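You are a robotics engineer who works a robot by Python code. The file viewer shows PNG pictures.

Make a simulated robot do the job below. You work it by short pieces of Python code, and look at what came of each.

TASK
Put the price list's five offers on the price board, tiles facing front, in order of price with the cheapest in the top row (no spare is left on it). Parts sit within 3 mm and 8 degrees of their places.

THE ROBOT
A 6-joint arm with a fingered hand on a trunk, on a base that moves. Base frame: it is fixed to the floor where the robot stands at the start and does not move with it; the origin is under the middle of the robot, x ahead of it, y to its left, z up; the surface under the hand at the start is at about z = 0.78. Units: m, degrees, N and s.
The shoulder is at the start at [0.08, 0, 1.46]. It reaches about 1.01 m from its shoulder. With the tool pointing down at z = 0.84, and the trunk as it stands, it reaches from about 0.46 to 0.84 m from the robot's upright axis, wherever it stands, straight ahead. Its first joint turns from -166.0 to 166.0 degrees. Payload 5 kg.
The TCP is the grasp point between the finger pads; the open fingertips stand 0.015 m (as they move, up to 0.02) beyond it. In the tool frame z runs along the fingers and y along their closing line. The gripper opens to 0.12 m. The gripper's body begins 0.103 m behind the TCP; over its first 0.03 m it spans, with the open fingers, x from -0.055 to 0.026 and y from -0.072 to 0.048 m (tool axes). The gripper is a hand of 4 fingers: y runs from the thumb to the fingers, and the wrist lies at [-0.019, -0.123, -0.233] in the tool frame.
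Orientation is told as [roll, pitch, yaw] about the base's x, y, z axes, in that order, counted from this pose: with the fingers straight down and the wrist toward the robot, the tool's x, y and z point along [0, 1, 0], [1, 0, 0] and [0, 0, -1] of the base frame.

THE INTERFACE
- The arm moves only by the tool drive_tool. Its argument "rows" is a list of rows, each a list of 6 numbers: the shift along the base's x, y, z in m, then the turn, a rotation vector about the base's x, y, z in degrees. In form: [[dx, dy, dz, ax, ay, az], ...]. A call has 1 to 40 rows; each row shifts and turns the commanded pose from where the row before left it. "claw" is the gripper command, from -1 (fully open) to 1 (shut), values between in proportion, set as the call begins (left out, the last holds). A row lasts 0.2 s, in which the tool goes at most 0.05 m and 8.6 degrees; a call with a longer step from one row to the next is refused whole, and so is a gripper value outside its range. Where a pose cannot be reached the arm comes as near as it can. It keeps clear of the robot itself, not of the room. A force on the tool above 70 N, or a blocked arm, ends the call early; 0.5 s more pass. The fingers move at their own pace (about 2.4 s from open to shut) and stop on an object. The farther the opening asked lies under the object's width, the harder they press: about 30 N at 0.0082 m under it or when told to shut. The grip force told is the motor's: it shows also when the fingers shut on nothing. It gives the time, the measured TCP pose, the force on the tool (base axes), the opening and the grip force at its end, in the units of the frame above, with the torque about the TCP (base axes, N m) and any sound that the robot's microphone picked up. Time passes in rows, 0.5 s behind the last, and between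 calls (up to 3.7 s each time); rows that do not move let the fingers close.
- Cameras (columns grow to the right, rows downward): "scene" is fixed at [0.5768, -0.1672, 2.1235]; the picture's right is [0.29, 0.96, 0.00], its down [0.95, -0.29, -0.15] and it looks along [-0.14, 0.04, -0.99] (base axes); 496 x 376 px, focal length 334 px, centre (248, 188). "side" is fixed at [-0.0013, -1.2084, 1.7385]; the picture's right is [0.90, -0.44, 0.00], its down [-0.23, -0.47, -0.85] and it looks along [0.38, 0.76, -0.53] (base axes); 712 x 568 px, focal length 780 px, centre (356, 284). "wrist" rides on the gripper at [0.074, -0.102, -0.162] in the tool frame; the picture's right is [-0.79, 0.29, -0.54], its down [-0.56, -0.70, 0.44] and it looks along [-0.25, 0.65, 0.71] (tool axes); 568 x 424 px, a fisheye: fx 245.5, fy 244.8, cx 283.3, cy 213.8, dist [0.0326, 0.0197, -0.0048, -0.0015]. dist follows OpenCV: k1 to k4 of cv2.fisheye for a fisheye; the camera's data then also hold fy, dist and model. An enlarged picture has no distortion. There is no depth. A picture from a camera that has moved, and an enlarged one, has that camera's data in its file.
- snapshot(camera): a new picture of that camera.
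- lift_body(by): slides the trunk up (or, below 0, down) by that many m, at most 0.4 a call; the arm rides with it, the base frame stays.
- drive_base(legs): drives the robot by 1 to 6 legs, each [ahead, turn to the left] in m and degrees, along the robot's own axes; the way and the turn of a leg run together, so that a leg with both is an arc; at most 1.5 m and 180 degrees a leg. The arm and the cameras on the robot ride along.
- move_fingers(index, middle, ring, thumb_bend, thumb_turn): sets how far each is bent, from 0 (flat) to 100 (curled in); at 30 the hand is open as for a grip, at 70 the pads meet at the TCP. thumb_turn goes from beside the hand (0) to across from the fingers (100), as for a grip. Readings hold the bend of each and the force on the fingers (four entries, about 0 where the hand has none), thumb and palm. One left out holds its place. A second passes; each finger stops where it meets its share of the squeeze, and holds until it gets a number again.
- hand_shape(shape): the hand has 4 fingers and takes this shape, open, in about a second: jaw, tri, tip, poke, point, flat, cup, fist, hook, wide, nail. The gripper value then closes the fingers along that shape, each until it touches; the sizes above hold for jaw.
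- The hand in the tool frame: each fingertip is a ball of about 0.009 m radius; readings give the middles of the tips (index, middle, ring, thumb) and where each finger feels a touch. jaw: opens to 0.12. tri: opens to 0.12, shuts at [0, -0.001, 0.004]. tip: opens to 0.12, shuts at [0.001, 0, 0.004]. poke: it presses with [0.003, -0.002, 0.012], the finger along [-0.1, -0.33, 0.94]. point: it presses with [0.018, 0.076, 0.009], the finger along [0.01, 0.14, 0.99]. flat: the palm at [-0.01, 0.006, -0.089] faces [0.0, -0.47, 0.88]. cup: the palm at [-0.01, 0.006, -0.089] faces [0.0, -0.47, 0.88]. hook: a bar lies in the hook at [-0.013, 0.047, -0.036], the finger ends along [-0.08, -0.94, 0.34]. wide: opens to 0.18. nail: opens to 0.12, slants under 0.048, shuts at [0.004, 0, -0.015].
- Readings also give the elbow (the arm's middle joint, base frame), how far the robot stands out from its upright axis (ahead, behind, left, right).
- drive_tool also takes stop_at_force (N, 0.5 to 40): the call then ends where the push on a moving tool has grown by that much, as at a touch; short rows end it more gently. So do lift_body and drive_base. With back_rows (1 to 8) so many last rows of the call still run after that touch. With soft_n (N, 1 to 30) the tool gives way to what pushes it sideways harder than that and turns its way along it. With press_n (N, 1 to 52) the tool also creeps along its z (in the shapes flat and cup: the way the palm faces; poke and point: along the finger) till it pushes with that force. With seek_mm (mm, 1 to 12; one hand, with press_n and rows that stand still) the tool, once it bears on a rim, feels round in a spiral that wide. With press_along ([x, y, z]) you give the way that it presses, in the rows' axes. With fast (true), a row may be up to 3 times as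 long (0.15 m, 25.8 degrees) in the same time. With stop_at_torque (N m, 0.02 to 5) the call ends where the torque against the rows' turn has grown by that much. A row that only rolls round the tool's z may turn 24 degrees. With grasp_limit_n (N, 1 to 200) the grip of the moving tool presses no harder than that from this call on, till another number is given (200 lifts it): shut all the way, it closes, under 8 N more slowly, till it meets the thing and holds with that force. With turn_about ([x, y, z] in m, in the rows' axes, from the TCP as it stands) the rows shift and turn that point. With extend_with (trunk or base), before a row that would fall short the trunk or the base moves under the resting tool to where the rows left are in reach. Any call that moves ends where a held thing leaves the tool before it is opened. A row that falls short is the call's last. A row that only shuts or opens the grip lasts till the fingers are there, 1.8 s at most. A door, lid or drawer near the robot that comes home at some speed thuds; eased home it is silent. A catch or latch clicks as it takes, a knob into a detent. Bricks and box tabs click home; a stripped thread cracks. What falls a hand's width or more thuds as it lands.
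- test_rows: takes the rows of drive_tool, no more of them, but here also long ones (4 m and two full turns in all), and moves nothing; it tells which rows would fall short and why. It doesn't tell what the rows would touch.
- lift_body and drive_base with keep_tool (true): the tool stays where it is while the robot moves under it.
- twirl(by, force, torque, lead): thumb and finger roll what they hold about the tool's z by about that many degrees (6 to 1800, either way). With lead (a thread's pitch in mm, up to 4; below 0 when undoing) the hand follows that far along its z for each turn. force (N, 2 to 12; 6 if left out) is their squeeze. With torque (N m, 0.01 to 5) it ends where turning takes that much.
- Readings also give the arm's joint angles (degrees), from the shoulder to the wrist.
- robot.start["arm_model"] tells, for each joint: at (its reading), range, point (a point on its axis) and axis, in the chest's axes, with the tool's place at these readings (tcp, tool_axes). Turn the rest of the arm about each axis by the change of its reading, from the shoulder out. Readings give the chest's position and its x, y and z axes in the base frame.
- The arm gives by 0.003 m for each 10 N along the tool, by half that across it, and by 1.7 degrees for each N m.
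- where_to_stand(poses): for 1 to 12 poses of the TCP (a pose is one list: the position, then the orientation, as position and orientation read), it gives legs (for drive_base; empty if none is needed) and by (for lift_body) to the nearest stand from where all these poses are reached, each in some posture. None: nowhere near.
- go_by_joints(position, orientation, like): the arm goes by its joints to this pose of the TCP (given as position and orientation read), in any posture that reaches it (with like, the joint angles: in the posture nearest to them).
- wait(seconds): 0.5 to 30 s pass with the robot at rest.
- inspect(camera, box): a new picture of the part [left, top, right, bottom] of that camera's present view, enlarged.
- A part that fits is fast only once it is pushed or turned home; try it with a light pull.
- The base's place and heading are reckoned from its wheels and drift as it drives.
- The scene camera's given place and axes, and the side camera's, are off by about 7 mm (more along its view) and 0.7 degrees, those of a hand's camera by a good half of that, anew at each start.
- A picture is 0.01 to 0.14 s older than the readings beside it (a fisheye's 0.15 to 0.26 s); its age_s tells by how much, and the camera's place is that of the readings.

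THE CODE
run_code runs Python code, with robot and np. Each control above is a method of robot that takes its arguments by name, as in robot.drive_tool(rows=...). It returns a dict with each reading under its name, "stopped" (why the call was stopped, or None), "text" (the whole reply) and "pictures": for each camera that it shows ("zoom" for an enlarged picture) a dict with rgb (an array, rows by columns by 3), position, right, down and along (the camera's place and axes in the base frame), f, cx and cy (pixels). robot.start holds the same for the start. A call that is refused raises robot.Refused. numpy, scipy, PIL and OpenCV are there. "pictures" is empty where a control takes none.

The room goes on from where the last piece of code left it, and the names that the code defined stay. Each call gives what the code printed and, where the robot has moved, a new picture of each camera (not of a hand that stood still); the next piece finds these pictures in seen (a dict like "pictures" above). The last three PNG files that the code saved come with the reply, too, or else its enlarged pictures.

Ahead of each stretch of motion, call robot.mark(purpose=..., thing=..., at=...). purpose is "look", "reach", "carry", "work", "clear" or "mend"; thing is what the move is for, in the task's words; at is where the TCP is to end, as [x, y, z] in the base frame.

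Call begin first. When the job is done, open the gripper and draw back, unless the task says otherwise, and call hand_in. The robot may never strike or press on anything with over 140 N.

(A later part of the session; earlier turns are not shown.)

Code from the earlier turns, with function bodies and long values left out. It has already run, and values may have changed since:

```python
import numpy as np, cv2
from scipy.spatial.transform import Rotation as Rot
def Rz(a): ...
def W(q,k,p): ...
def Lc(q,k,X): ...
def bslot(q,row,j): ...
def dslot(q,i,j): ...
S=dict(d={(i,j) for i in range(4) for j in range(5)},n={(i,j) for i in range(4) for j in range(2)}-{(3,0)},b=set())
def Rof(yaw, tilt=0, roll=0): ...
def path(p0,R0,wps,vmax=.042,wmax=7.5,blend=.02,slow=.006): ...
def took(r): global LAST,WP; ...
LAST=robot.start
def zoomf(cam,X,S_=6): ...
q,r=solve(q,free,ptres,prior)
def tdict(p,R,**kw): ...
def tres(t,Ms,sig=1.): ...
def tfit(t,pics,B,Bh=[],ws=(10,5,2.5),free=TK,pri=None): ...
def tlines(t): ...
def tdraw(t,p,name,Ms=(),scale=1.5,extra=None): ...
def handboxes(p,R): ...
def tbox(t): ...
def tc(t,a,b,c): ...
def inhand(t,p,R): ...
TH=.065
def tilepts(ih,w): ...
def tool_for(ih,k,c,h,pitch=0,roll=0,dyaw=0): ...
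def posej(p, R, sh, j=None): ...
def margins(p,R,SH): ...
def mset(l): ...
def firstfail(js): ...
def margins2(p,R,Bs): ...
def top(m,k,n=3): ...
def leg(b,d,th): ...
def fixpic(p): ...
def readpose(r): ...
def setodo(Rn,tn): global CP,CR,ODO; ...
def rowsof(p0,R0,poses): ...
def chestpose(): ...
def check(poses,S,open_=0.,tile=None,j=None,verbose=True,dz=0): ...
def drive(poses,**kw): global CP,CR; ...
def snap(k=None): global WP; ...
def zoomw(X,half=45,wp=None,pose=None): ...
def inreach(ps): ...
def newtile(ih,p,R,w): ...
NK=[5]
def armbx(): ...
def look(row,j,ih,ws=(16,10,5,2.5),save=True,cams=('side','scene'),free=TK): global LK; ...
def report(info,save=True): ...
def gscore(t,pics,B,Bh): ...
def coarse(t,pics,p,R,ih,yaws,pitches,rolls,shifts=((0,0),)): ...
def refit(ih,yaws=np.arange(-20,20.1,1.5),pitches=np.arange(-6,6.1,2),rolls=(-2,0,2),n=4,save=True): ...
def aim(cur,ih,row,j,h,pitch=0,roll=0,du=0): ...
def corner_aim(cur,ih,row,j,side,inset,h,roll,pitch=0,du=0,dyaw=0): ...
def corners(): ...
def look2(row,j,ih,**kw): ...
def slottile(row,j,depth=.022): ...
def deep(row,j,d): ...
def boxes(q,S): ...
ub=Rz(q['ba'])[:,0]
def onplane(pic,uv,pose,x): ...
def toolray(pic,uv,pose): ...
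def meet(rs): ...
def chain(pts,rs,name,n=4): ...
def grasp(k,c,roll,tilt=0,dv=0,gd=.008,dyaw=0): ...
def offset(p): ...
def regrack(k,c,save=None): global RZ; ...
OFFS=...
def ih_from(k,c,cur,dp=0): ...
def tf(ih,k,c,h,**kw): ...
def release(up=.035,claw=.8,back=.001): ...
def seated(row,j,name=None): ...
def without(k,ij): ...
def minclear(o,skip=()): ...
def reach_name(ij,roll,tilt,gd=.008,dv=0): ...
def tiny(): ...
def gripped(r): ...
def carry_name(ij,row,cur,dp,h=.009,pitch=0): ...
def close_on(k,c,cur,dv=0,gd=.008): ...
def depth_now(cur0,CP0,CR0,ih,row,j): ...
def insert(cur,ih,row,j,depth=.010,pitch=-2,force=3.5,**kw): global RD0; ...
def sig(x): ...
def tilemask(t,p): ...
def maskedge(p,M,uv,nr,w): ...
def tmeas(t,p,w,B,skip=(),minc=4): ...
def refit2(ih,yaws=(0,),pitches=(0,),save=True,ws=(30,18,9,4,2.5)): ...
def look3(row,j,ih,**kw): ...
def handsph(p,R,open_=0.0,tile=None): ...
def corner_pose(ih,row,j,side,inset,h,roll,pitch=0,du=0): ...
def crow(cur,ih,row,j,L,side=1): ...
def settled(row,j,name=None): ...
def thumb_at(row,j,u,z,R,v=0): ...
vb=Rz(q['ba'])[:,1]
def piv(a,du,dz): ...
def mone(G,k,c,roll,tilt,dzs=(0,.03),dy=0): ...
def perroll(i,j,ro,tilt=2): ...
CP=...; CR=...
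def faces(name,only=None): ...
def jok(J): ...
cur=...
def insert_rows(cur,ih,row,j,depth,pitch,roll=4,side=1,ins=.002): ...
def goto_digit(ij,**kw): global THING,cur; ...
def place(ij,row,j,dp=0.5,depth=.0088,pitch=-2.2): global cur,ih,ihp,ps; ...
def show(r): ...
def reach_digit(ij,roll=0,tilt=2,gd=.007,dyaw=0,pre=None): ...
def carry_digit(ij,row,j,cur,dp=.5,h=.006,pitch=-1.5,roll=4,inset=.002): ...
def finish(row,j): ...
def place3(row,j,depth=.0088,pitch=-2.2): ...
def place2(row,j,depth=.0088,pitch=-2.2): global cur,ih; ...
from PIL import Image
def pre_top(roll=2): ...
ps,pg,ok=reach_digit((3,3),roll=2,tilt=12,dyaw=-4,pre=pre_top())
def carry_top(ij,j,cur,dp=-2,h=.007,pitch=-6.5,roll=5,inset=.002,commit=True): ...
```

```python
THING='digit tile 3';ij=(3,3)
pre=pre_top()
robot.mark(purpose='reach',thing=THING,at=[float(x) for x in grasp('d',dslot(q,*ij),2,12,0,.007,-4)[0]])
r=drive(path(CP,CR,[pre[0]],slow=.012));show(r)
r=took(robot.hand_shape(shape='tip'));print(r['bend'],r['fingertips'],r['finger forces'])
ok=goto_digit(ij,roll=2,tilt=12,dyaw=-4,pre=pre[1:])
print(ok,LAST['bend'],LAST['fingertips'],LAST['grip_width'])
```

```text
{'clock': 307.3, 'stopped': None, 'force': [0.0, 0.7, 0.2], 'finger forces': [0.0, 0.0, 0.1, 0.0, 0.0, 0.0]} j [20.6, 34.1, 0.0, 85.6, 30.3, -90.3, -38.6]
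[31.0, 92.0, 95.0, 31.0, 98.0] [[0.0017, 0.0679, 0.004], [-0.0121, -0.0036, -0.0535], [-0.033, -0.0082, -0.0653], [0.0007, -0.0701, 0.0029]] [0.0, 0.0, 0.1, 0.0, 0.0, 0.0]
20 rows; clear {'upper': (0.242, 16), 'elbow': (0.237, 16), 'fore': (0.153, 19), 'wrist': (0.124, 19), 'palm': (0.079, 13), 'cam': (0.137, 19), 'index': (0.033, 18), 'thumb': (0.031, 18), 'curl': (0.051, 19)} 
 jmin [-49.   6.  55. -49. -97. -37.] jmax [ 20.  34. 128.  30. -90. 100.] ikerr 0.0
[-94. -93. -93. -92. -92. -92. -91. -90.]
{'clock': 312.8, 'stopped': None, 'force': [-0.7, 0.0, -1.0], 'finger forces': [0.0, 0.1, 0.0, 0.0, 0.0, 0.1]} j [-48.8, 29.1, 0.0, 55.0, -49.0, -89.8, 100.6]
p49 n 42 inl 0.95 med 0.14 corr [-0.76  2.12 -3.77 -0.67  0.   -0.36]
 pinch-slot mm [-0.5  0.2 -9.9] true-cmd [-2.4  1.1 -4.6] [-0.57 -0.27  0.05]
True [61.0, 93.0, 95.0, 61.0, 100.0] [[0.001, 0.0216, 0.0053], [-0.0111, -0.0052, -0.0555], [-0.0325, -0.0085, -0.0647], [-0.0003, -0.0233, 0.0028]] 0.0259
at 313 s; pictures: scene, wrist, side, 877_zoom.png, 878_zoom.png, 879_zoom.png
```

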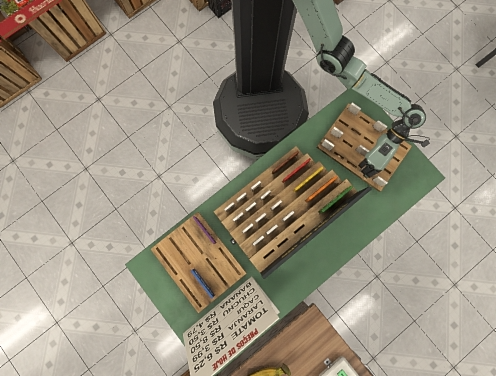

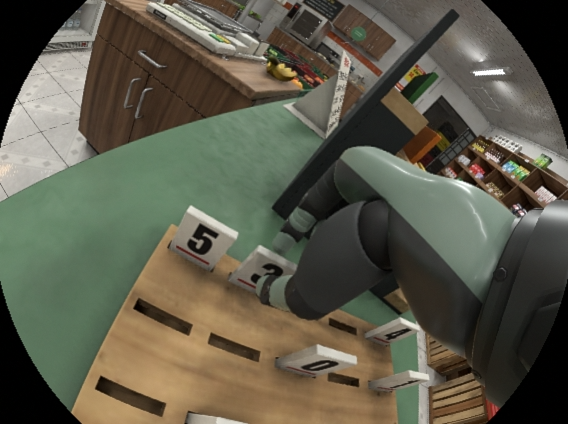

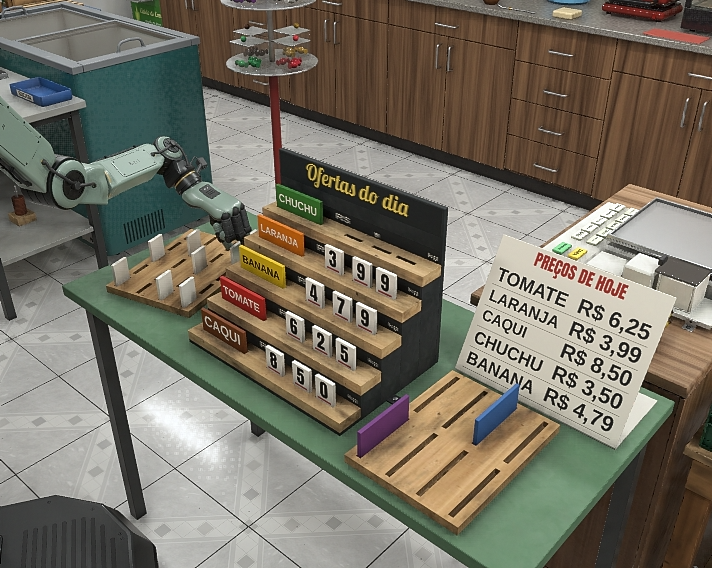

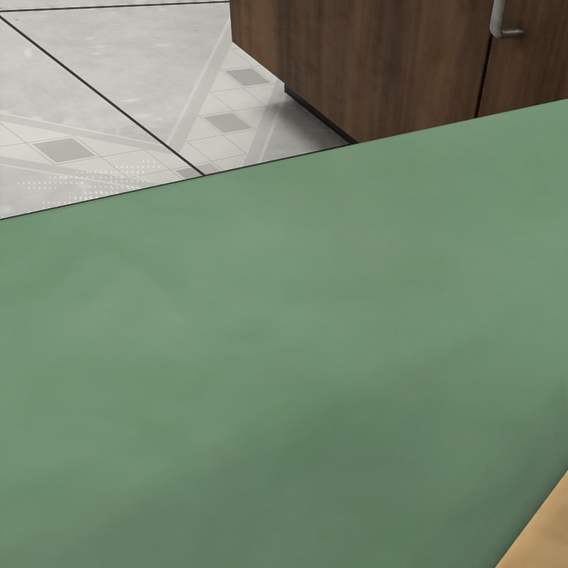

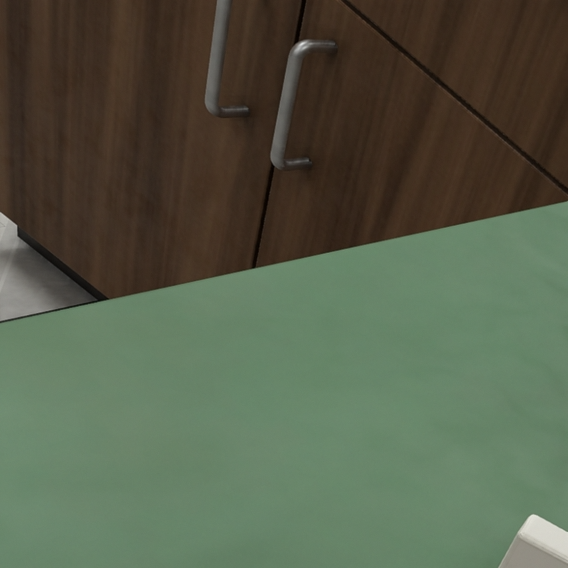

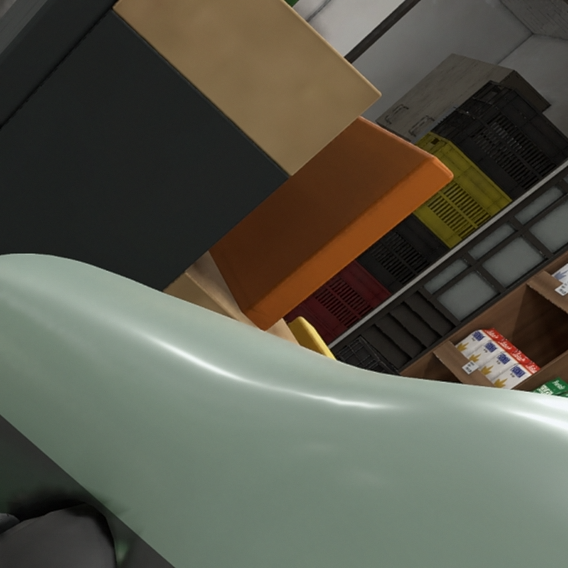

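```python
cur=close_on('d',dslot(q,*ij),cur,0,.0095);print(LAST['bend'],LAST['fingertips'],LAST['grip_width'])
cur=(cur[0]+[0,0,.0012],cur[1])
ps,ihp,ok=carry_top(ij,1,cur);print(ok,gripped(LAST),ihp[0])
if ok and gripped(LAST) and inreach(ps):
    robot.mark(purpose='carry',thing=THING,at=[float(x) for x in ps[-1][0]-[0,0,.016]])
    r=drive(ps+[ps[-1]]*2);show(r);print(LAST['bend'],LAST['fingertips'],LAST['grip_width'])
    cur,ih=look3(4,1,ihp,yaws=(-10,0,10),pitches=(-4,0));OFFS.append((CP.copy(),cur[0]-CP))
```

```text
{'clock': 314.6, 'stopped': None, 'force': [0.2, 0.1, 0.3], 'finger forces': [12.8, 0.0, 0.0, 0.0, 13.2, 0.0]} j [-48.8, 29.0, 0.0, 55.0, -48.9, -89.9, 100.5]
[69.0, 97.0, 99.0, 67.0, 100.0] [[0.0028, 0.0078, 0.005], [-0.0107, -0.0052, -0.0644], [-0.0327, -0.008, -0.0721], [-0.0007, -0.0131, 0.003]] 0.0034
17 rows; clear {'upper': (0.241, 0), 'elbow': (0.237, 0), 'fore': (0.176, 0), 'wrist': (0.163, 0), 'palm': (0.054, 16), 'cam': (0.172, 16), 'index': (0.01, 16), 'thumb': (0.037, 16), 'curl': (0.013, 16), 'tile': (0.007, 16)} 
 jmin [-49.   6.  66. -49. -94. -35.] jmax [ 12.  28. 130.  31. -75.  92.] ikerr 0.0
True True [ 0.0014  0.0012 -0.0042]
{'clock': 319.1, 'stopped': None, 'force': [0.2, -0.1, 0.0], 'finger forces': [12.8, 0.0, 0.1, 0.0, 12.9, 0.1]} j [11.9, 28.1, 0.0, 93.6, 30.4, -75.8, -35.3]
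[70.0, 100.0, 100.0, 67.0, 100.0] [[0.0028, 0.0078, 0.005], [-0.0111, -0.0026, -0.0699], [-0.034, -0.0048, -0.0778], [-0.0007, -0.0131, 0.003]] 0.0035
p50 n 72 inl 1.0 med 0.14 corr [ 0.44  0.34 -0.73  0.06  0.04 -0.17]
 fit {'n': 101, 'inl': 0.98, 'med': 0.08, 'sd': array([0.08, 0.04, 0.08, 0.07, 0.09, 0.15])} per cam [42, 59]
 bottom-slot mm [-0.   0.5  8.9] rpy [-5.49 -9.19  3.62] | in hand [ 1.9 -1.4 -4.2] [-0.7  7.6  6.9] | true-cmd [-3.4  1.8 -3. ]
  corner 1 [-1.1  0.4  6.8]  corner -1 [ 1.   0.6 11. ]
at 319 s; pictures: scene, wrist, side, look.png
```

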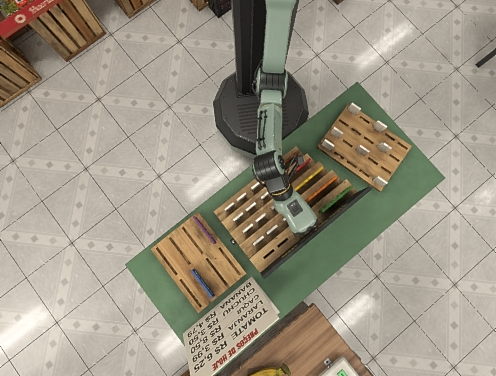

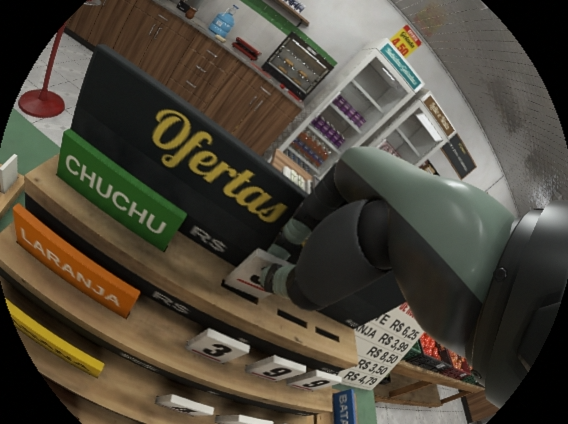

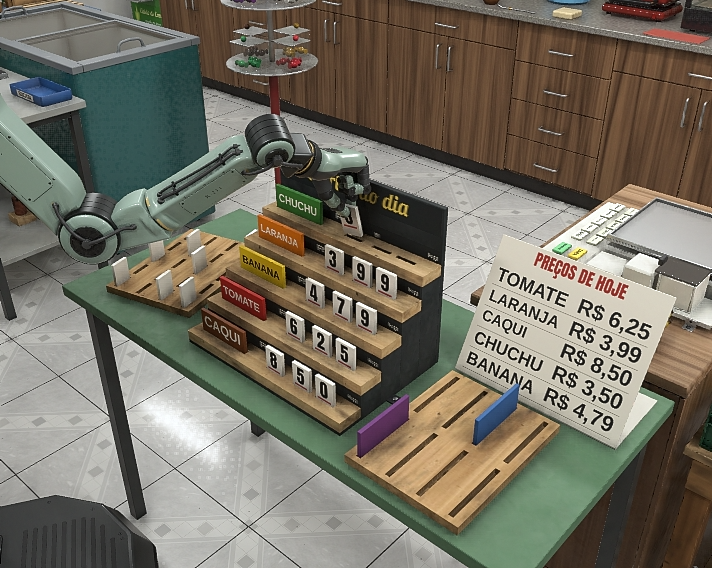

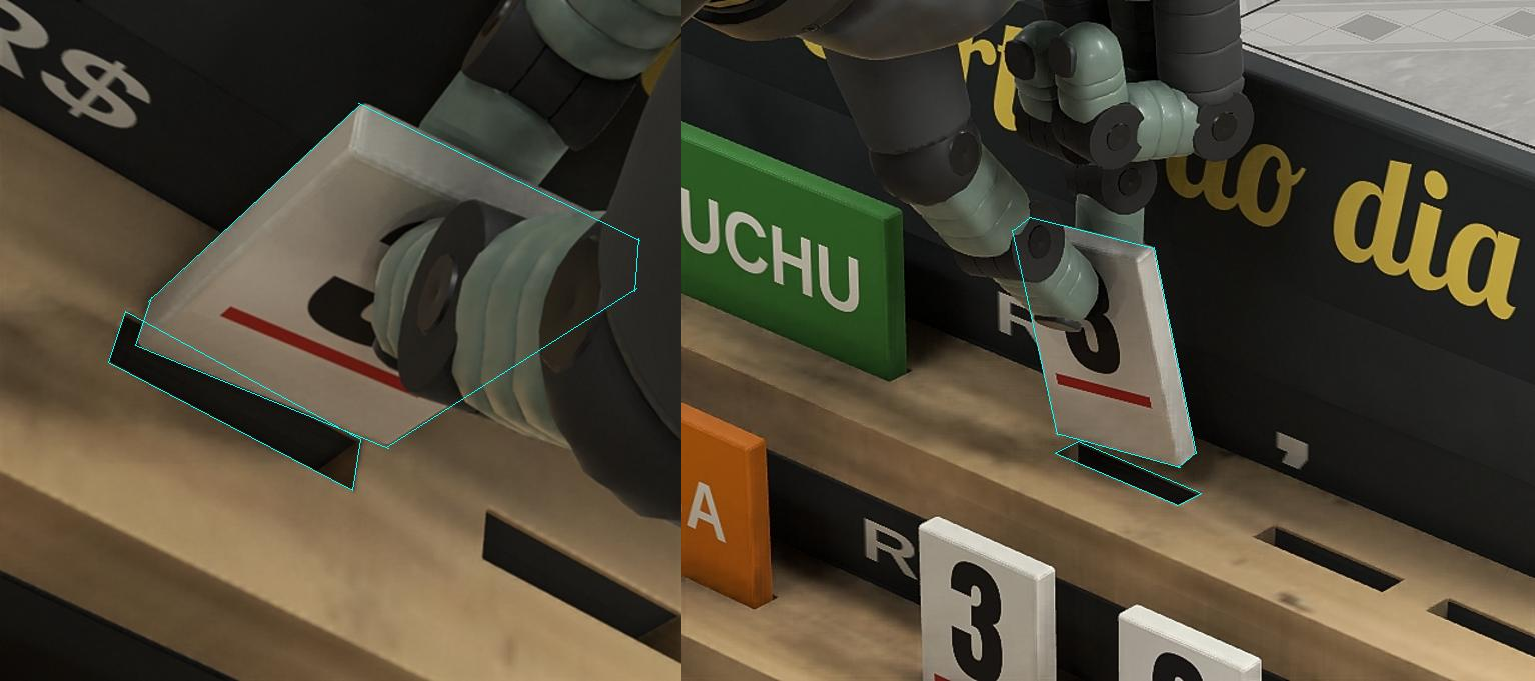

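```python
def panel_gap(p,R,o=0.):
    out={}
    for c,r_,n in handsph(p,R,o):
        l=Lc(q,'b',c);du=5*q['D']-l[0];dz=max(l[2]-(4*q['H']+.115),0)
        d=(np.hypot(max(du,0),dz) if dz>0 else du)-r_
        if d<out.get(n,(9,))[0]: out[n]=(round(d,4),round(l[2]-.2,3))
    return {k:v for k,v in out.items() if v[0]<.015}
def true_of(pc): 
    Rr=pc[1]@CR.T;return cur[0]+(pc[0]-CP),Rr@cur[1]
for dep,pi in[(.009,-5.5),(.009,-5),(.009,-4.5),(.009,-4),(.009,-3.5),(.011,-4.5),(.012,-4.5)]:
    pc=crow(cur,ih,4,1,[(0,-dep,0,pi)])[0];t=true_of(pc);print(dep,pi,panel_gap(*t))
print(panel_gap(*cur))
print(LAST['text'])
z=robot.inspect(camera='wrist',box=[240,140,380,300])['pictures']['zoom'];Image.fromarray(z['rgb']).save('w1.png')
```

```text
0.009 -5.5 {'index': (np.float64(0.0022), np.float64(0.099)), 'curl': (np.float64(0.0071), np.float64(0.095))}
0.009 -5 {'index': (np.float64(0.0013), np.float64(0.099)), 'curl': (np.float64(0.0062), np.float64(0.095))}
0.009 -4.5 {'index': (np.float64(0.0004), np.float64(0.099)), 'curl': (np.float64(0.0053), np.float64(0.095))}
0.009 -4 {'index': (np.float64(-0.0005), np.float64(0.099)), 'curl': (np.float64(0.0045), np.float64(0.095))}
0.009 -3.5 {'index': (np.float64(-0.0014), np.float64(0.099)), 'curl': (np.float64(0.0036), np.float64(0.106))}
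0.011 -4.5 {'index': (np.float64(0.0003), np.float64(0.097)), 'curl': (np.float64(0.0053), np.float64(0.093))}
0.012 -4.5 {'index': (np.float64(0.0003), np.float64(0.096)), 'curl': (np.float64(0.0052), np.float64(0.092))}
{'index': (np.float64(0.0105), np.float64(0.117)), 'curl': (np.float64(0.0139), np.float64(0.114))}
clock: 319.1
position: [0.5859, 0.0122, 1.0785]
orientation: [-2.9, -17.3, 18.7]
force: [0.2, -0.1, 0.0]
mean force: [-0.08, -0.1, -0.36]
moment: [0.0, -0.01, -0.04]
grip_width: 0.0035
finger_force: 14.9
shape: tip
bend: [70.0, 100.0, 100.0, 67.0, 100.0]
finger forces: [12.8, 0.0, 0.1, 0.0, 12.9, 0.1]
fingertips: [[0.0028, 0.0078, 0.005], [-0.0111, -0.0026, -0.0699], [-0.034, -0.0048, -0.0778], [-0.0007, -0.0131, 0.003]]
touch: [[0.0019, 0.0021, 0.0043], -, -, [0.0005, -0.0057, 0.0039]]
joint angles: [11.9, 28.1, 0.0, 93.6, 30.4, -75.8, -35.3]
elbow: [0.1247, 0.0544, 1.12]
joints allow a turn about the tool's z of: [140.0, -140.0]
trunk travel left (down, up): [-0.739, 0.101]
robot x, y, heading: [-0.1641, 0.151, -9.4]
stands out: [0.802, 0.296, 0.338, 0.338]
chest position: [-0.1672, 0.1511, 1.4601]
chest axes: [[0.9869, -0.1613, -0.0001], [0.1613, 0.9869, 0.0], [0.0001, 0.0, 1.0]]
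at 319 s; pictures: w1.png
```

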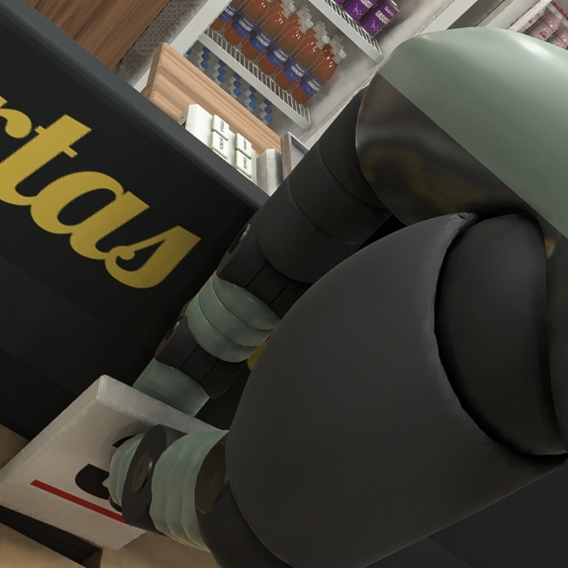

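```python
def top_rows(cur,ih,j,depth=.0095,roll=5,ins=.002):
    return crow(cur,ih,4,j,[(ins,.0035,roll,-7.5),(ins,.001,roll,-7.2),(ins*.5,-.0018,roll,-7),(-.0002,-.003,roll*.5,-6.7),(0,-.006,0,-6.3),(0,-depth,0,-6)])
PIN=np.array([.0012,-.0018,.004])
def pivot(pc,extra):
    Rr=Rot.from_rotvec(-vb*np.radians(extra)).as_matrix();a=pc[0]+pc[1]@PIN;R=Rr@pc[1];return a-R@PIN,R
rows=top_rows(cur,ih,1)
for pc in rows: print(panel_gap(*true_of(pc)))
fin=[pivot(crow(cur,ih,4,1,[(0,-d,0,pi)])[0],ex) for d,pi,ex in[(.0105,-4.5,4),(.011,-2.8,8.5)]]
for pc in fin: print(panel_gap(*true_of(pc)),panel_gap(*true_of(pc),.005).get('index'))
RD0=readpose(LAST)[0];c0=(CP.copy(),CR.copy());cur0=cur
r=drive(rows+[rows[-1]],stop_at_force=2.5);show(r);print(depth_now(cur,*c0,ih,4,1).round(1),r['touch'] if 'touch' in r else '')
z=zoomf('side',W(q,'b',bslot(q,4,1)[0]+[0,0,.035]));Image.fromarray(z['rgb']).save('s1.png')
```

```text
{'index': (np.float64(0.0066), np.float64(0.113)), 'curl': (np.float64(0.0115), np.float64(0.111))}
{'index': (np.float64(0.006), np.float64(0.111)), 'curl': (np.float64(0.011), np.float64(0.108))}
{'index': (np.float64(0.0055), np.float64(0.108)), 'curl': (np.float64(0.0105), np.float64(0.105))}
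{'index': (np.float64(0.0048), np.float64(0.106)), 'curl': (np.float64(0.0097), np.float64(0.103))}
{'index': (np.float64(0.0038), np.float64(0.102)), 'curl': (np.float64(0.0086), np.float64(0.098))}
{'index': (np.float64(0.0031), np.float64(0.099)), 'curl': (np.float64(0.0079), np.float64(0.094))}
{'index': (np.float64(0.004), np.float64(0.099)), 'curl': (np.float64(0.0086), np.float64(0.094))} (np.float64(0.0013), np.float64(0.1))
{'index': (np.float64(0.005), np.float64(0.099)), 'curl': (np.float64(0.0094), np.float64(0.094))} (np.float64(0.002), np.float64(0.069))
{'clock': 320.7, 'stopped': None, 'force': [0.7, 0.2, 0.4], 'finger forces': [13.3, 0.0, 0.2, 0.0, 13.2, 0.0]} j [12.2, 30.3, 0.0, 88.4, 29.6, -76.5, -30.9]
[ 1.1 -1.5 -8.7] [[0.0016, 0.002, 0.0036], None, None, [0.0006, -0.0059, 0.0034]]
at 321 s; pictures: scene, wrist, side, s1.png
```

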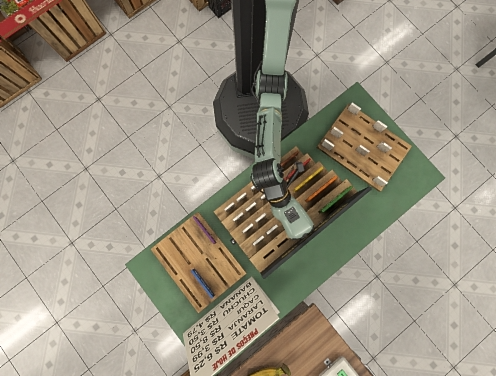

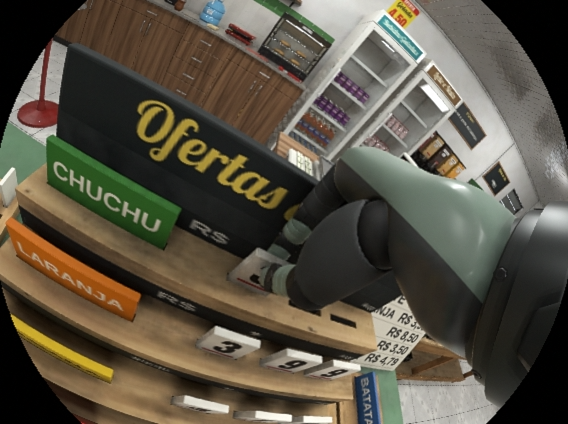

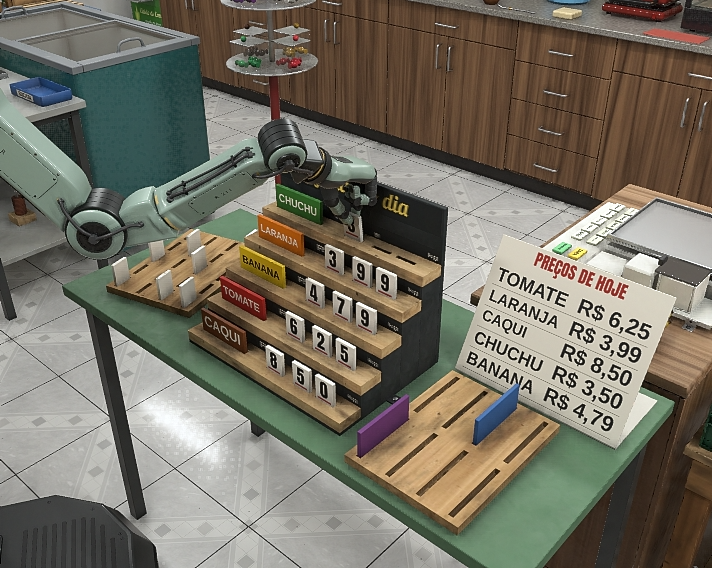

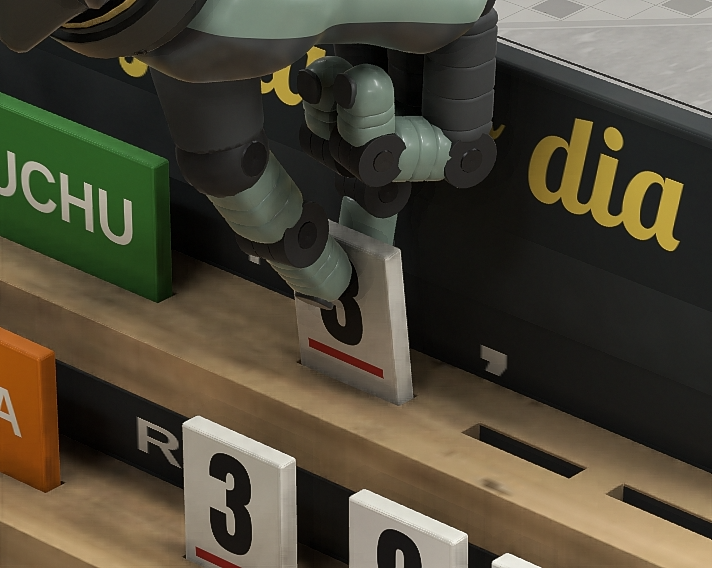

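```python
r=drive(fin+[fin[-1]],stop_at_force=4);show(r);print(r['touch'],r['bend'],r['fingertips'],r['moment'])
x=settled(4,1,'s1.png')
```

```text
{'clock': 321.7, 'stopped': None, 'force': [-0.9, -0.6, -0.8], 'finger forces': [14.0, 0.0, 0.1, 0.0, 15.5, 0.0]} j [13.1, 28.1, 0.0, 89.4, 33.4, -72.0, -33.0]
[[0.0026, 0.0022, 0.0032], None, None, [0.0012, -0.0061, 0.0061]] [69.0, 100.0, 100.0, 67.0, 100.0] [[0.0028, 0.0078, 0.005], [-0.0111, -0.0026, -0.0699], [-0.034, -0.0048, -0.0778], [-0.0007, -0.0131, 0.003]] [-0.02, 0.1, 0.02]
 tile (4, 1) u,v 0.0 -0.7 depth 9.4 lean -4.3 yaw -0.4 [34, 0] 0.09
at 322 s; pictures: scene, wrist, side, s1.png
```

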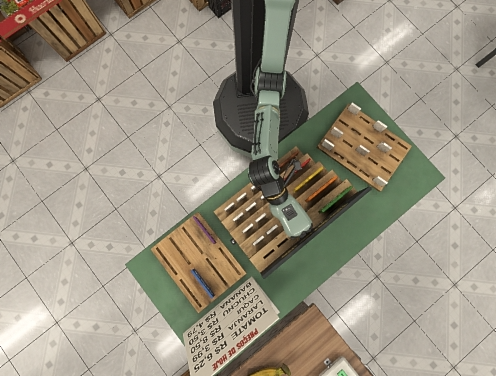

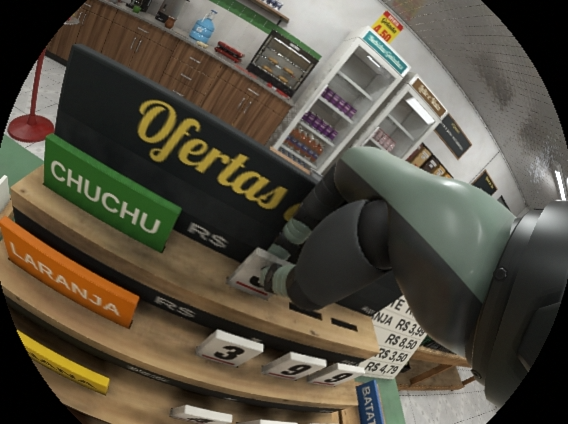

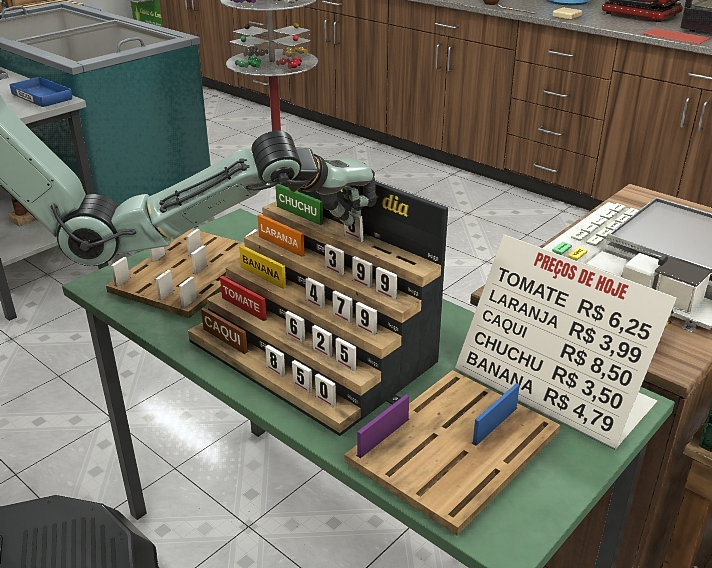

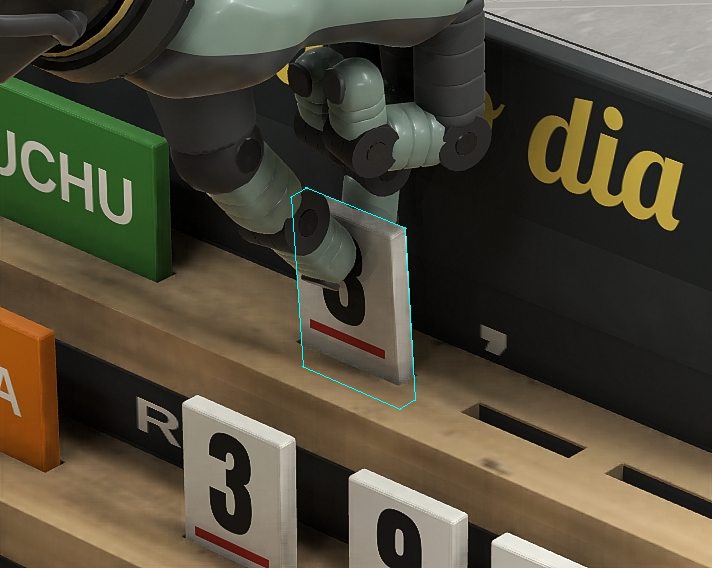

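```python
robot.mark(purpose='clear',thing=THING,at=[float(x) for x in CP-ub*.015+[0,0,.035]])
r=took(robot.move_fingers(index=66.5,thumb_bend=69));show(r);print(r['touch'],r['bend'],r['fingertips'],r['moment']);print(r['text'][:200])
x=settled(4,1,'s1.png')
```

```text
{'clock': 323.0, 'stopped': None, 'force': [-1.7, -1.3, 0.1], 'finger forces': [1.5, 0.0, 0.0, 0.0, 0.1, 0.0]} j [13.1, 28.0, 0.0, 89.3, 33.5, -71.8, -33.0]
[[0.0093, 0.0447, -0.0368], None, None, None] [64.0, 100.0, 100.0, 69.0, 100.0] [[0.0044, 0.0163, 0.0059], [-0.0111, -0.0026, -0.0699], [-0.034, -0.0048, -0.0778], [0.0001, -0.0126, 0.0036]] [0.09, -0.07, 0.0]
clock: 323.0
position: [0.5944, 0.0074, 1.0614]
orientation: [2.9, -18.8, 14.1]
force: [-1.7, -1.3, 0.1]
mean force: [-0.32, 0.01, -0.34]
moment: [0.09, -0.07, 0.0]
grip_width: 0.0151
finger_force: 0.
 tile (4, 1) u,v -0.0 0.2 depth 14.7 lean -0.0 yaw 0.1 [34, 0] 0.22
at 323 s; pictures: scene, wrist, side, s1.png
```

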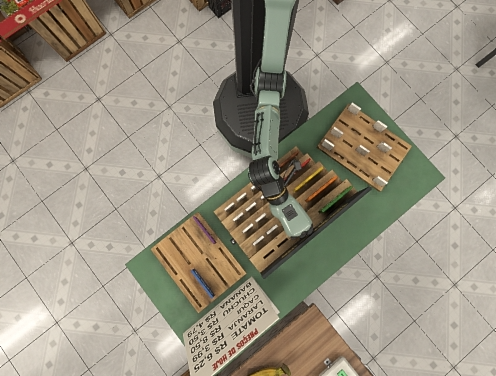

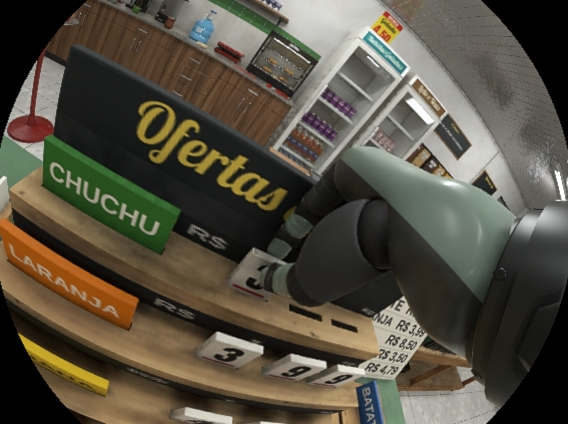

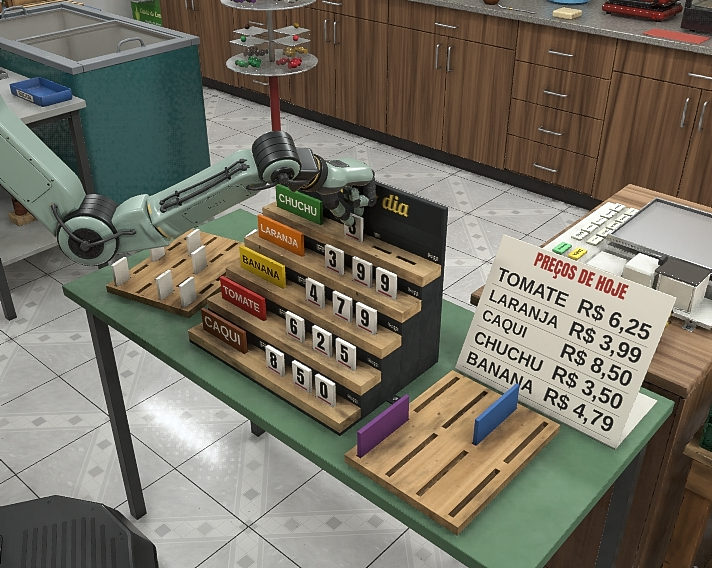

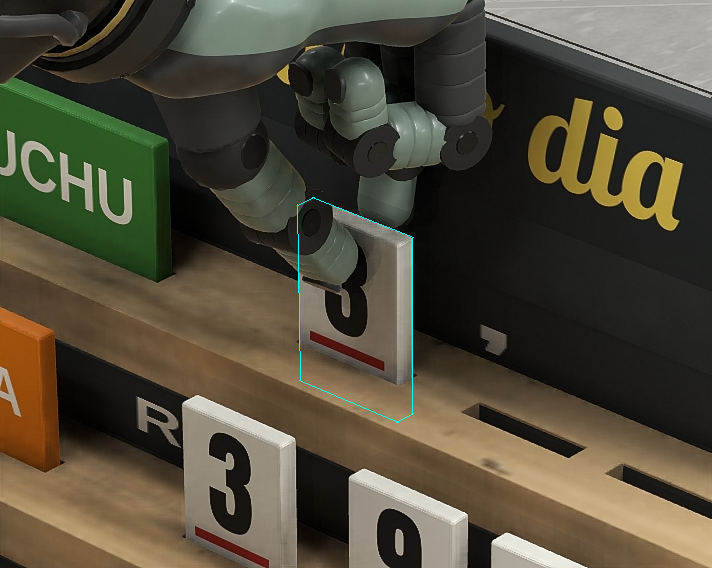

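```python
def leave_top():
    wp=[(CP-ub*.0022+[0,0,.004],CR),(CP-ub*.004+[0,0,.015],CR),(CP-ub*.02+[0,0,.033],CR)]
    r=drive(path(CP,CR,wp,blend=.004,slow=.004));show(r);return r
r=leave_top();S['b'].add((4,1));x=settled(4,1)
def pre_top(roll=2):
    c=Lc(q,'b',CP)
    return [(W(q,'b',[.2,c[1]+.06,.283]),Rof(q['ba']-8,12,roll)),(W(q,'b',[.17,max(.35,c[1]+.12),.27]),Rof(q['ba']-18,7,roll)),(W(q,'b',[.15,.49,.235]),Rof(-20,4,roll))]
for tilt,roll in[(8,2),(8,4),(8,6),(9,5)]:
    ps,pg,ok=reach_digit((3,4),roll=roll,tilt=tilt,dyaw=-6,pre=pre_top());print(tilt,roll,ok,inreach(ps))
tiny()
```

```text
{'clock': 324.3, 'stopped': None, 'force': [-0.5, -0.5, -0.1], 'finger forces': [0.0, 0.0, 0.1, 0.0, 0.0, 0.0]} j [14.5, 27.9, 0.0, 95.3, 33.6, -77.4, -30.7]
 tile (4, 1) u,v -0.0 0.3 depth 14.7 lean 0.1 yaw 0.2 [50, 0] 0.1
20 rows; clear {'upper': (0.245, 14), 'elbow': (0.237, 14), 'fore': (0.166, 19), 'wrist': (0.143, 19), 'palm': (0.076, 12), 'cam': (0.16, 19), 'index': (0.019, 0), 'thumb': (0.035, 0), 'curl': (0.027, 0)} 
 jmin [-47.   8.  21. -46. -98. -30.] jmax [ 14.  49. 127.  33. -78. 111.] ikerr 0.0
[-94. -93. -91. -89. -87. -85. -82. -79.]
8 2 True True
20 rows; clear {'upper': (0.244, 14), 'elbow': (0.236, 14), 'fore': (0.164, 19), 'wrist': (0.141, 19), 'palm': (0.076, 12), 'cam': (0.158, 19), 'index': (0.019, 0), 'thumb': (0.035, 0), 'curl': (0.027, 0)} 
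 jmin [-47.   8.  29. -46. -98. -30.] jmax [ 14.  44. 127.  33. -78. 109.] ikerr 0.0
[-94. -92. -90. -88. -86. -85. -82. -81.]
8 4 True True
20 rows; clear {'upper': (0.244, 14), 'elbow': (0.236, 14), 'fore': (0.162, 19), 'wrist': (0.139, 19), 'palm': (0.076, 12), 'cam': (0.156, 19), 'index': (0.019, 0), 'thumb': (0.035, 0), 'curl': (0.027, 0)} 
 jmin [-47.   8.  35. -46. -98. -30.] jmax [ 14.  41. 127.  33. -78. 109.] ikerr 0.0
[-93. -91. -89. -87. -86. -85. -82. -81.]
8 6 True True
20 rows; clear {'upper': (0.244, 14), 'elbow': (0.236, 14), 'fore': (0.16, 19), 'wrist': (0.138, 19), 'palm': (0.077, 12), 'cam': (0.155, 19), 'index': (0.019, 0), 'thumb': (0.035, 0), 'curl': (0.027, 0)} 
 jmin [-48.   8.  31. -47. -98. -30.] jmax [ 14.  43. 127.  33. -78. 110.] ikerr 0.0
[-93. -91. -90. -87. -86. -85. -82. -81.]
9 5 True True
at 324 s; pictures: scene, wrist, side, z.png
```

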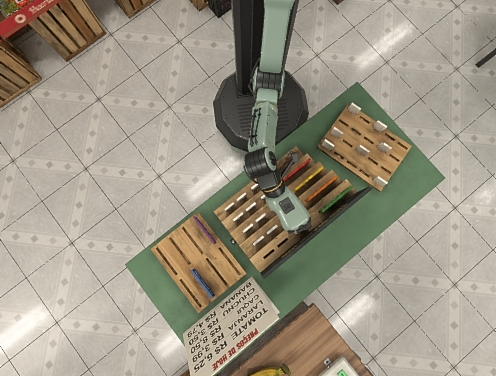

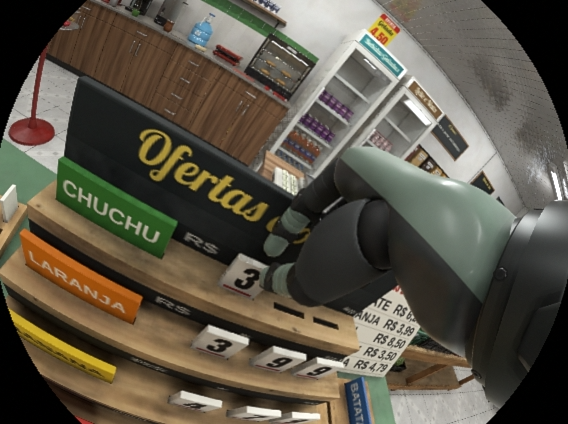

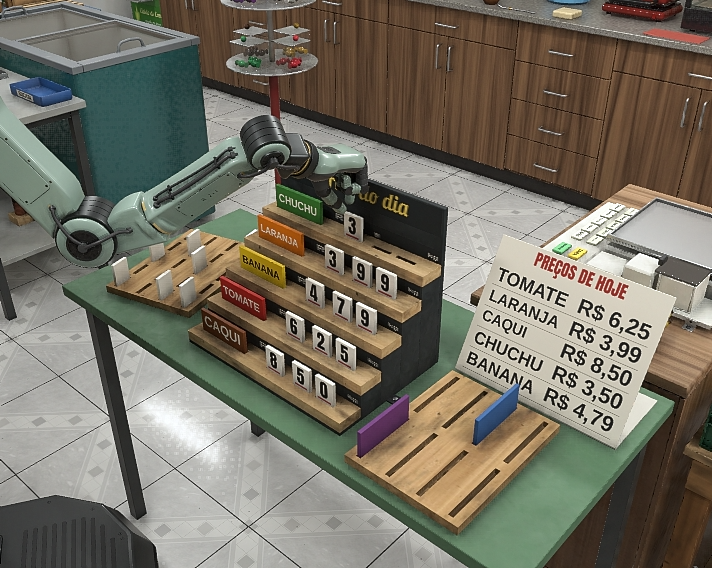

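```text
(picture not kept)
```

```python
ij=(3,4)
ok=goto_digit(ij,roll=4,tilt=9,dyaw=-6,gd=.008,pre=pre_top())
print(ok,LAST['shape'],LAST['bend'],LAST['fingertips'],LAST['grip_width'])
z=robot.inspect(camera='wrist',box=[200,200,340,340])['pictures']['zoom'];Image.fromarray(z['rgb']).save('w1.png')
```

```text
20 rows; clear {'upper': (0.244, 14), 'elbow': (0.236, 14), 'fore': (0.16, 19), 'wrist': (0.138, 19), 'palm': (0.077, 12), 'cam': (0.155, 19), 'index': (0.019, 0), 'thumb': (0.035, 0), 'curl': (0.027, 0)} 
 jmin [-47.   8.  27. -47. -98. -30.] jmax [ 14.  45. 127.  33. -78. 111.] ikerr 0.0
[-93. -92. -90. -87. -86. -85. -82. -80.]
{'clock': 329.0, 'stopped': None, 'force': [1.1, -0.2, -1.3], 'finger forces': [0.2, 0.0, 0.0, 0.0, 0.1, 0.0]} j [-47.7, 44.0, 0.0, 29.2, -46.7, -81.0, 110.0]
p51 n 45 inl 0.87 med 0.22 corr [-0.18  0.66 -0.01  0.09  0.32 -0.34]
 pinch-slot mm [-2.2 -1.3 -6.5] true-cmd [-4.4  1.5 -1.2] [0.08 0.46 0.18]
True tip [60.0, 93.0, 95.0, 61.0, 100.0] [[0.0006, 0.0221, 0.0051], [-0.0101, -0.0036, -0.0555], [-0.033, -0.0078, -0.0651], [0.0004, -0.0234, 0.0027]] 0.0261
at 329 s; pictures: scene, wrist, side, w1.png
```

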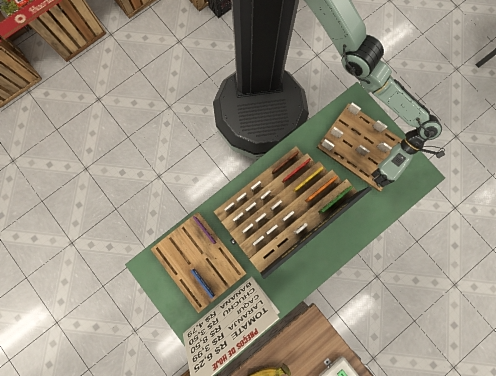

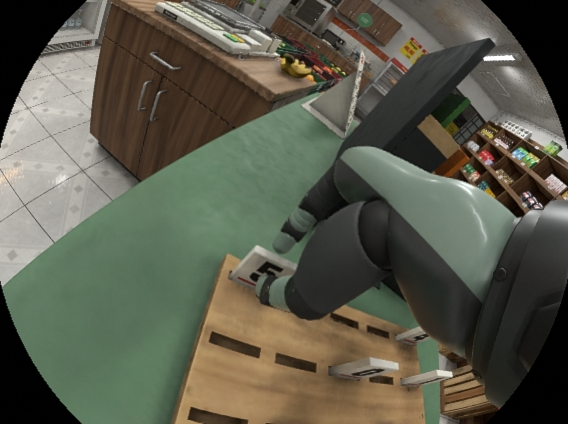

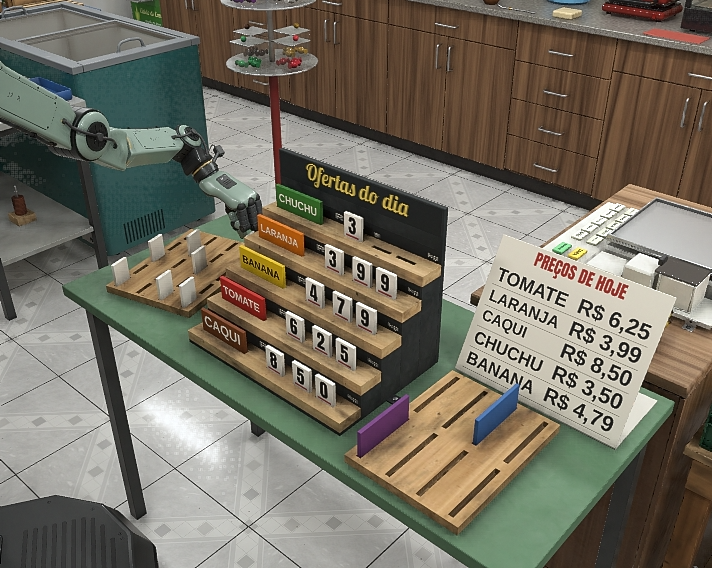

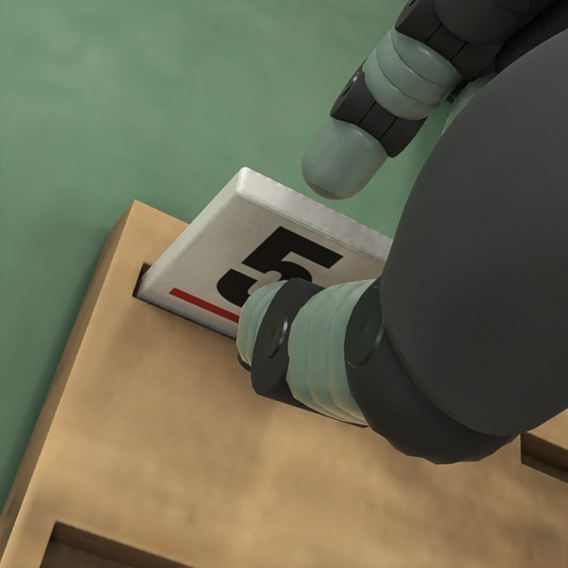

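```python
c=dslot(q,*ij);t=tdict(W(q,'d',np.array(c)+[0,0,q['th']]),Rz(q['da']),tt=.008,w=q['dw'],h=TH,rb=.0009)
z=zoomw(W(q,'d',np.array(c)+[0,.005,.03]),45,pose='p%d'%NK[0])
tdraw(t,z,'w1.png',(),1.5)
print(ih_from('d',c,cur,0)[0])
```

```text
[ 0.0032  0.0019 -0.0018]
at 329 s; pictures: w1.png
```

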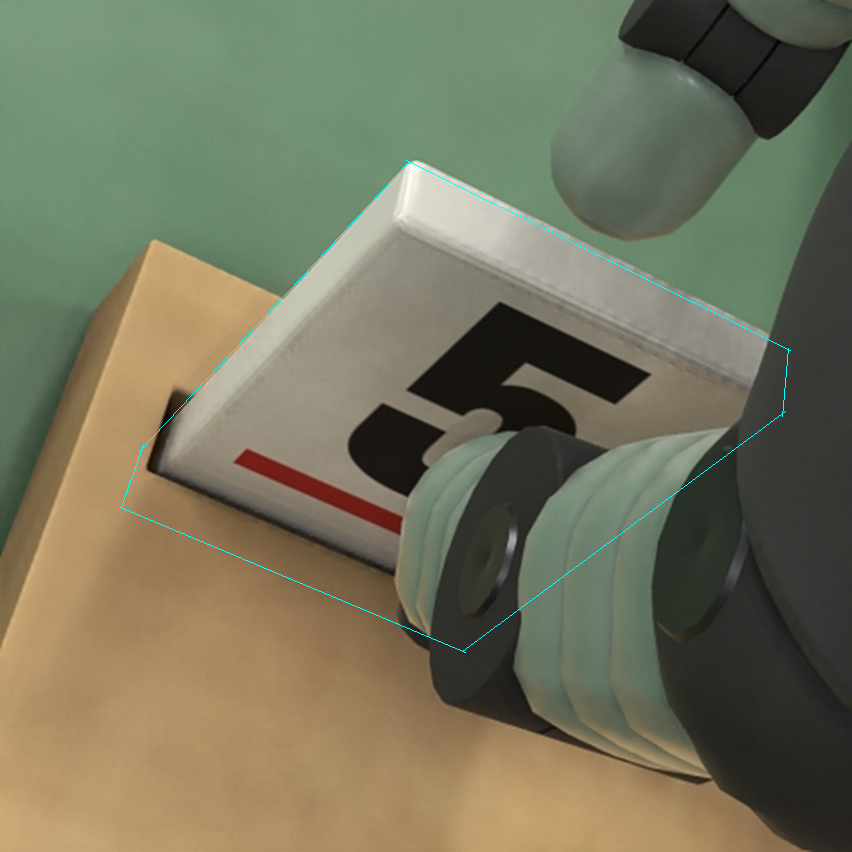

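```python
cur=close_on('d',dslot(q,*ij),cur,0,.0085);print(LAST['bend'],LAST['fingertips'],LAST['grip_width'])
def ih_tip(ihp,roll):
    return ihp
ps,ihp,ok=carry_top(ij,2,cur,dp=-1.4,pitch=-7.5);print(ok,gripped(LAST),ihp[0])
if ok and gripped(LAST) and inreach(ps):
    robot.mark(purpose='carry',thing=THING,at=[float(x) for x in ps[-1][0]-[0,0,.016]])
    r=drive(ps+[ps[-1]]*2);show(r);print(LAST['bend'],LAST['fingertips'],LAST['grip_width'])
    cur,ih=look3(4,2,ihp,yaws=(-10,0,10),pitches=(-4,0));OFFS.append((CP.copy(),cur[0]-CP))
```

```text
{'clock': 330.9, 'stopped': None, 'force': [0.7, -0.2, -0.1], 'finger forces': [12.8, 0.0, 0.0, 0.0, 12.9, 0.1]} j [-47.6, 45.0, 0.0, 26.7, -47.1, -80.1, 111.4]
[69.0, 97.0, 99.0, 68.0, 100.0] [[0.0058, 0.0076, 0.0062], [-0.0111, -0.0035, -0.0631], [-0.0328, -0.0087, -0.0722], [0.0008, -0.0139, 0.0037]] 0.002
20 rows; clear {'upper': (0.244, 2), 'elbow': (0.237, 2), 'fore': (0.198, 0), 'wrist': (0.175, 0), 'palm': (0.052, 19), 'cam': (0.171, 19), 'index': (0.008, 19), 'thumb': (0.038, 19), 'curl': (0.012, 19), 'tile': (0.006, 19)} 
 jmin [-47.   8.  47. -46. -93. -39.] jmax [ 17.  38. 130.  33. -75.  99.] ikerr 0.0
True True [ 0.0031 -0.     -0.0041]
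{'clock': 336.1, 'stopped': None, 'force': [0.2, 0.2, -0.5], 'finger forces': [14.1, 0.0, 0.0, 0.0, 14.0, 0.0]} j [17.0, 36.6, 0.0, 79.6, 33.2, -75.1, -39.1]
[69.0, 100.0, 100.0, 67.0, 100.0] [[0.0029, 0.0077, 0.0052], [-0.0114, -0.003, -0.0688], [-0.0332, -0.0043, -0.0786], [-0.0008, -0.0143, 0.0027]] 0.0029
p52 n 83 inl 1.0 med 0.09 corr [-0.51  0.1   1.53  0.02 -0.05 -0.11]
 fit {'n': 100, 'inl': 0.99, 'med': 0.12, 'sd': array([0.07, 0.04, 0.06, 0.06, 0.08, 0.14])} per cam [41, 59]
 bottom-slot mm [-2.7 -3.7 10.3] rpy [-5.63 -6.8   1.03] | in hand [ 2.3 -0.8 -5.2] [-3.5  8.3  6.3] | true-cmd [-3.3  0.2 -2.2]
  corner 1 [-2.8 -3.8  8.2]  corner -1 [-2.6 -3.6 12.5]
at 336 s; pictures: scene, wrist, side, look.png
```

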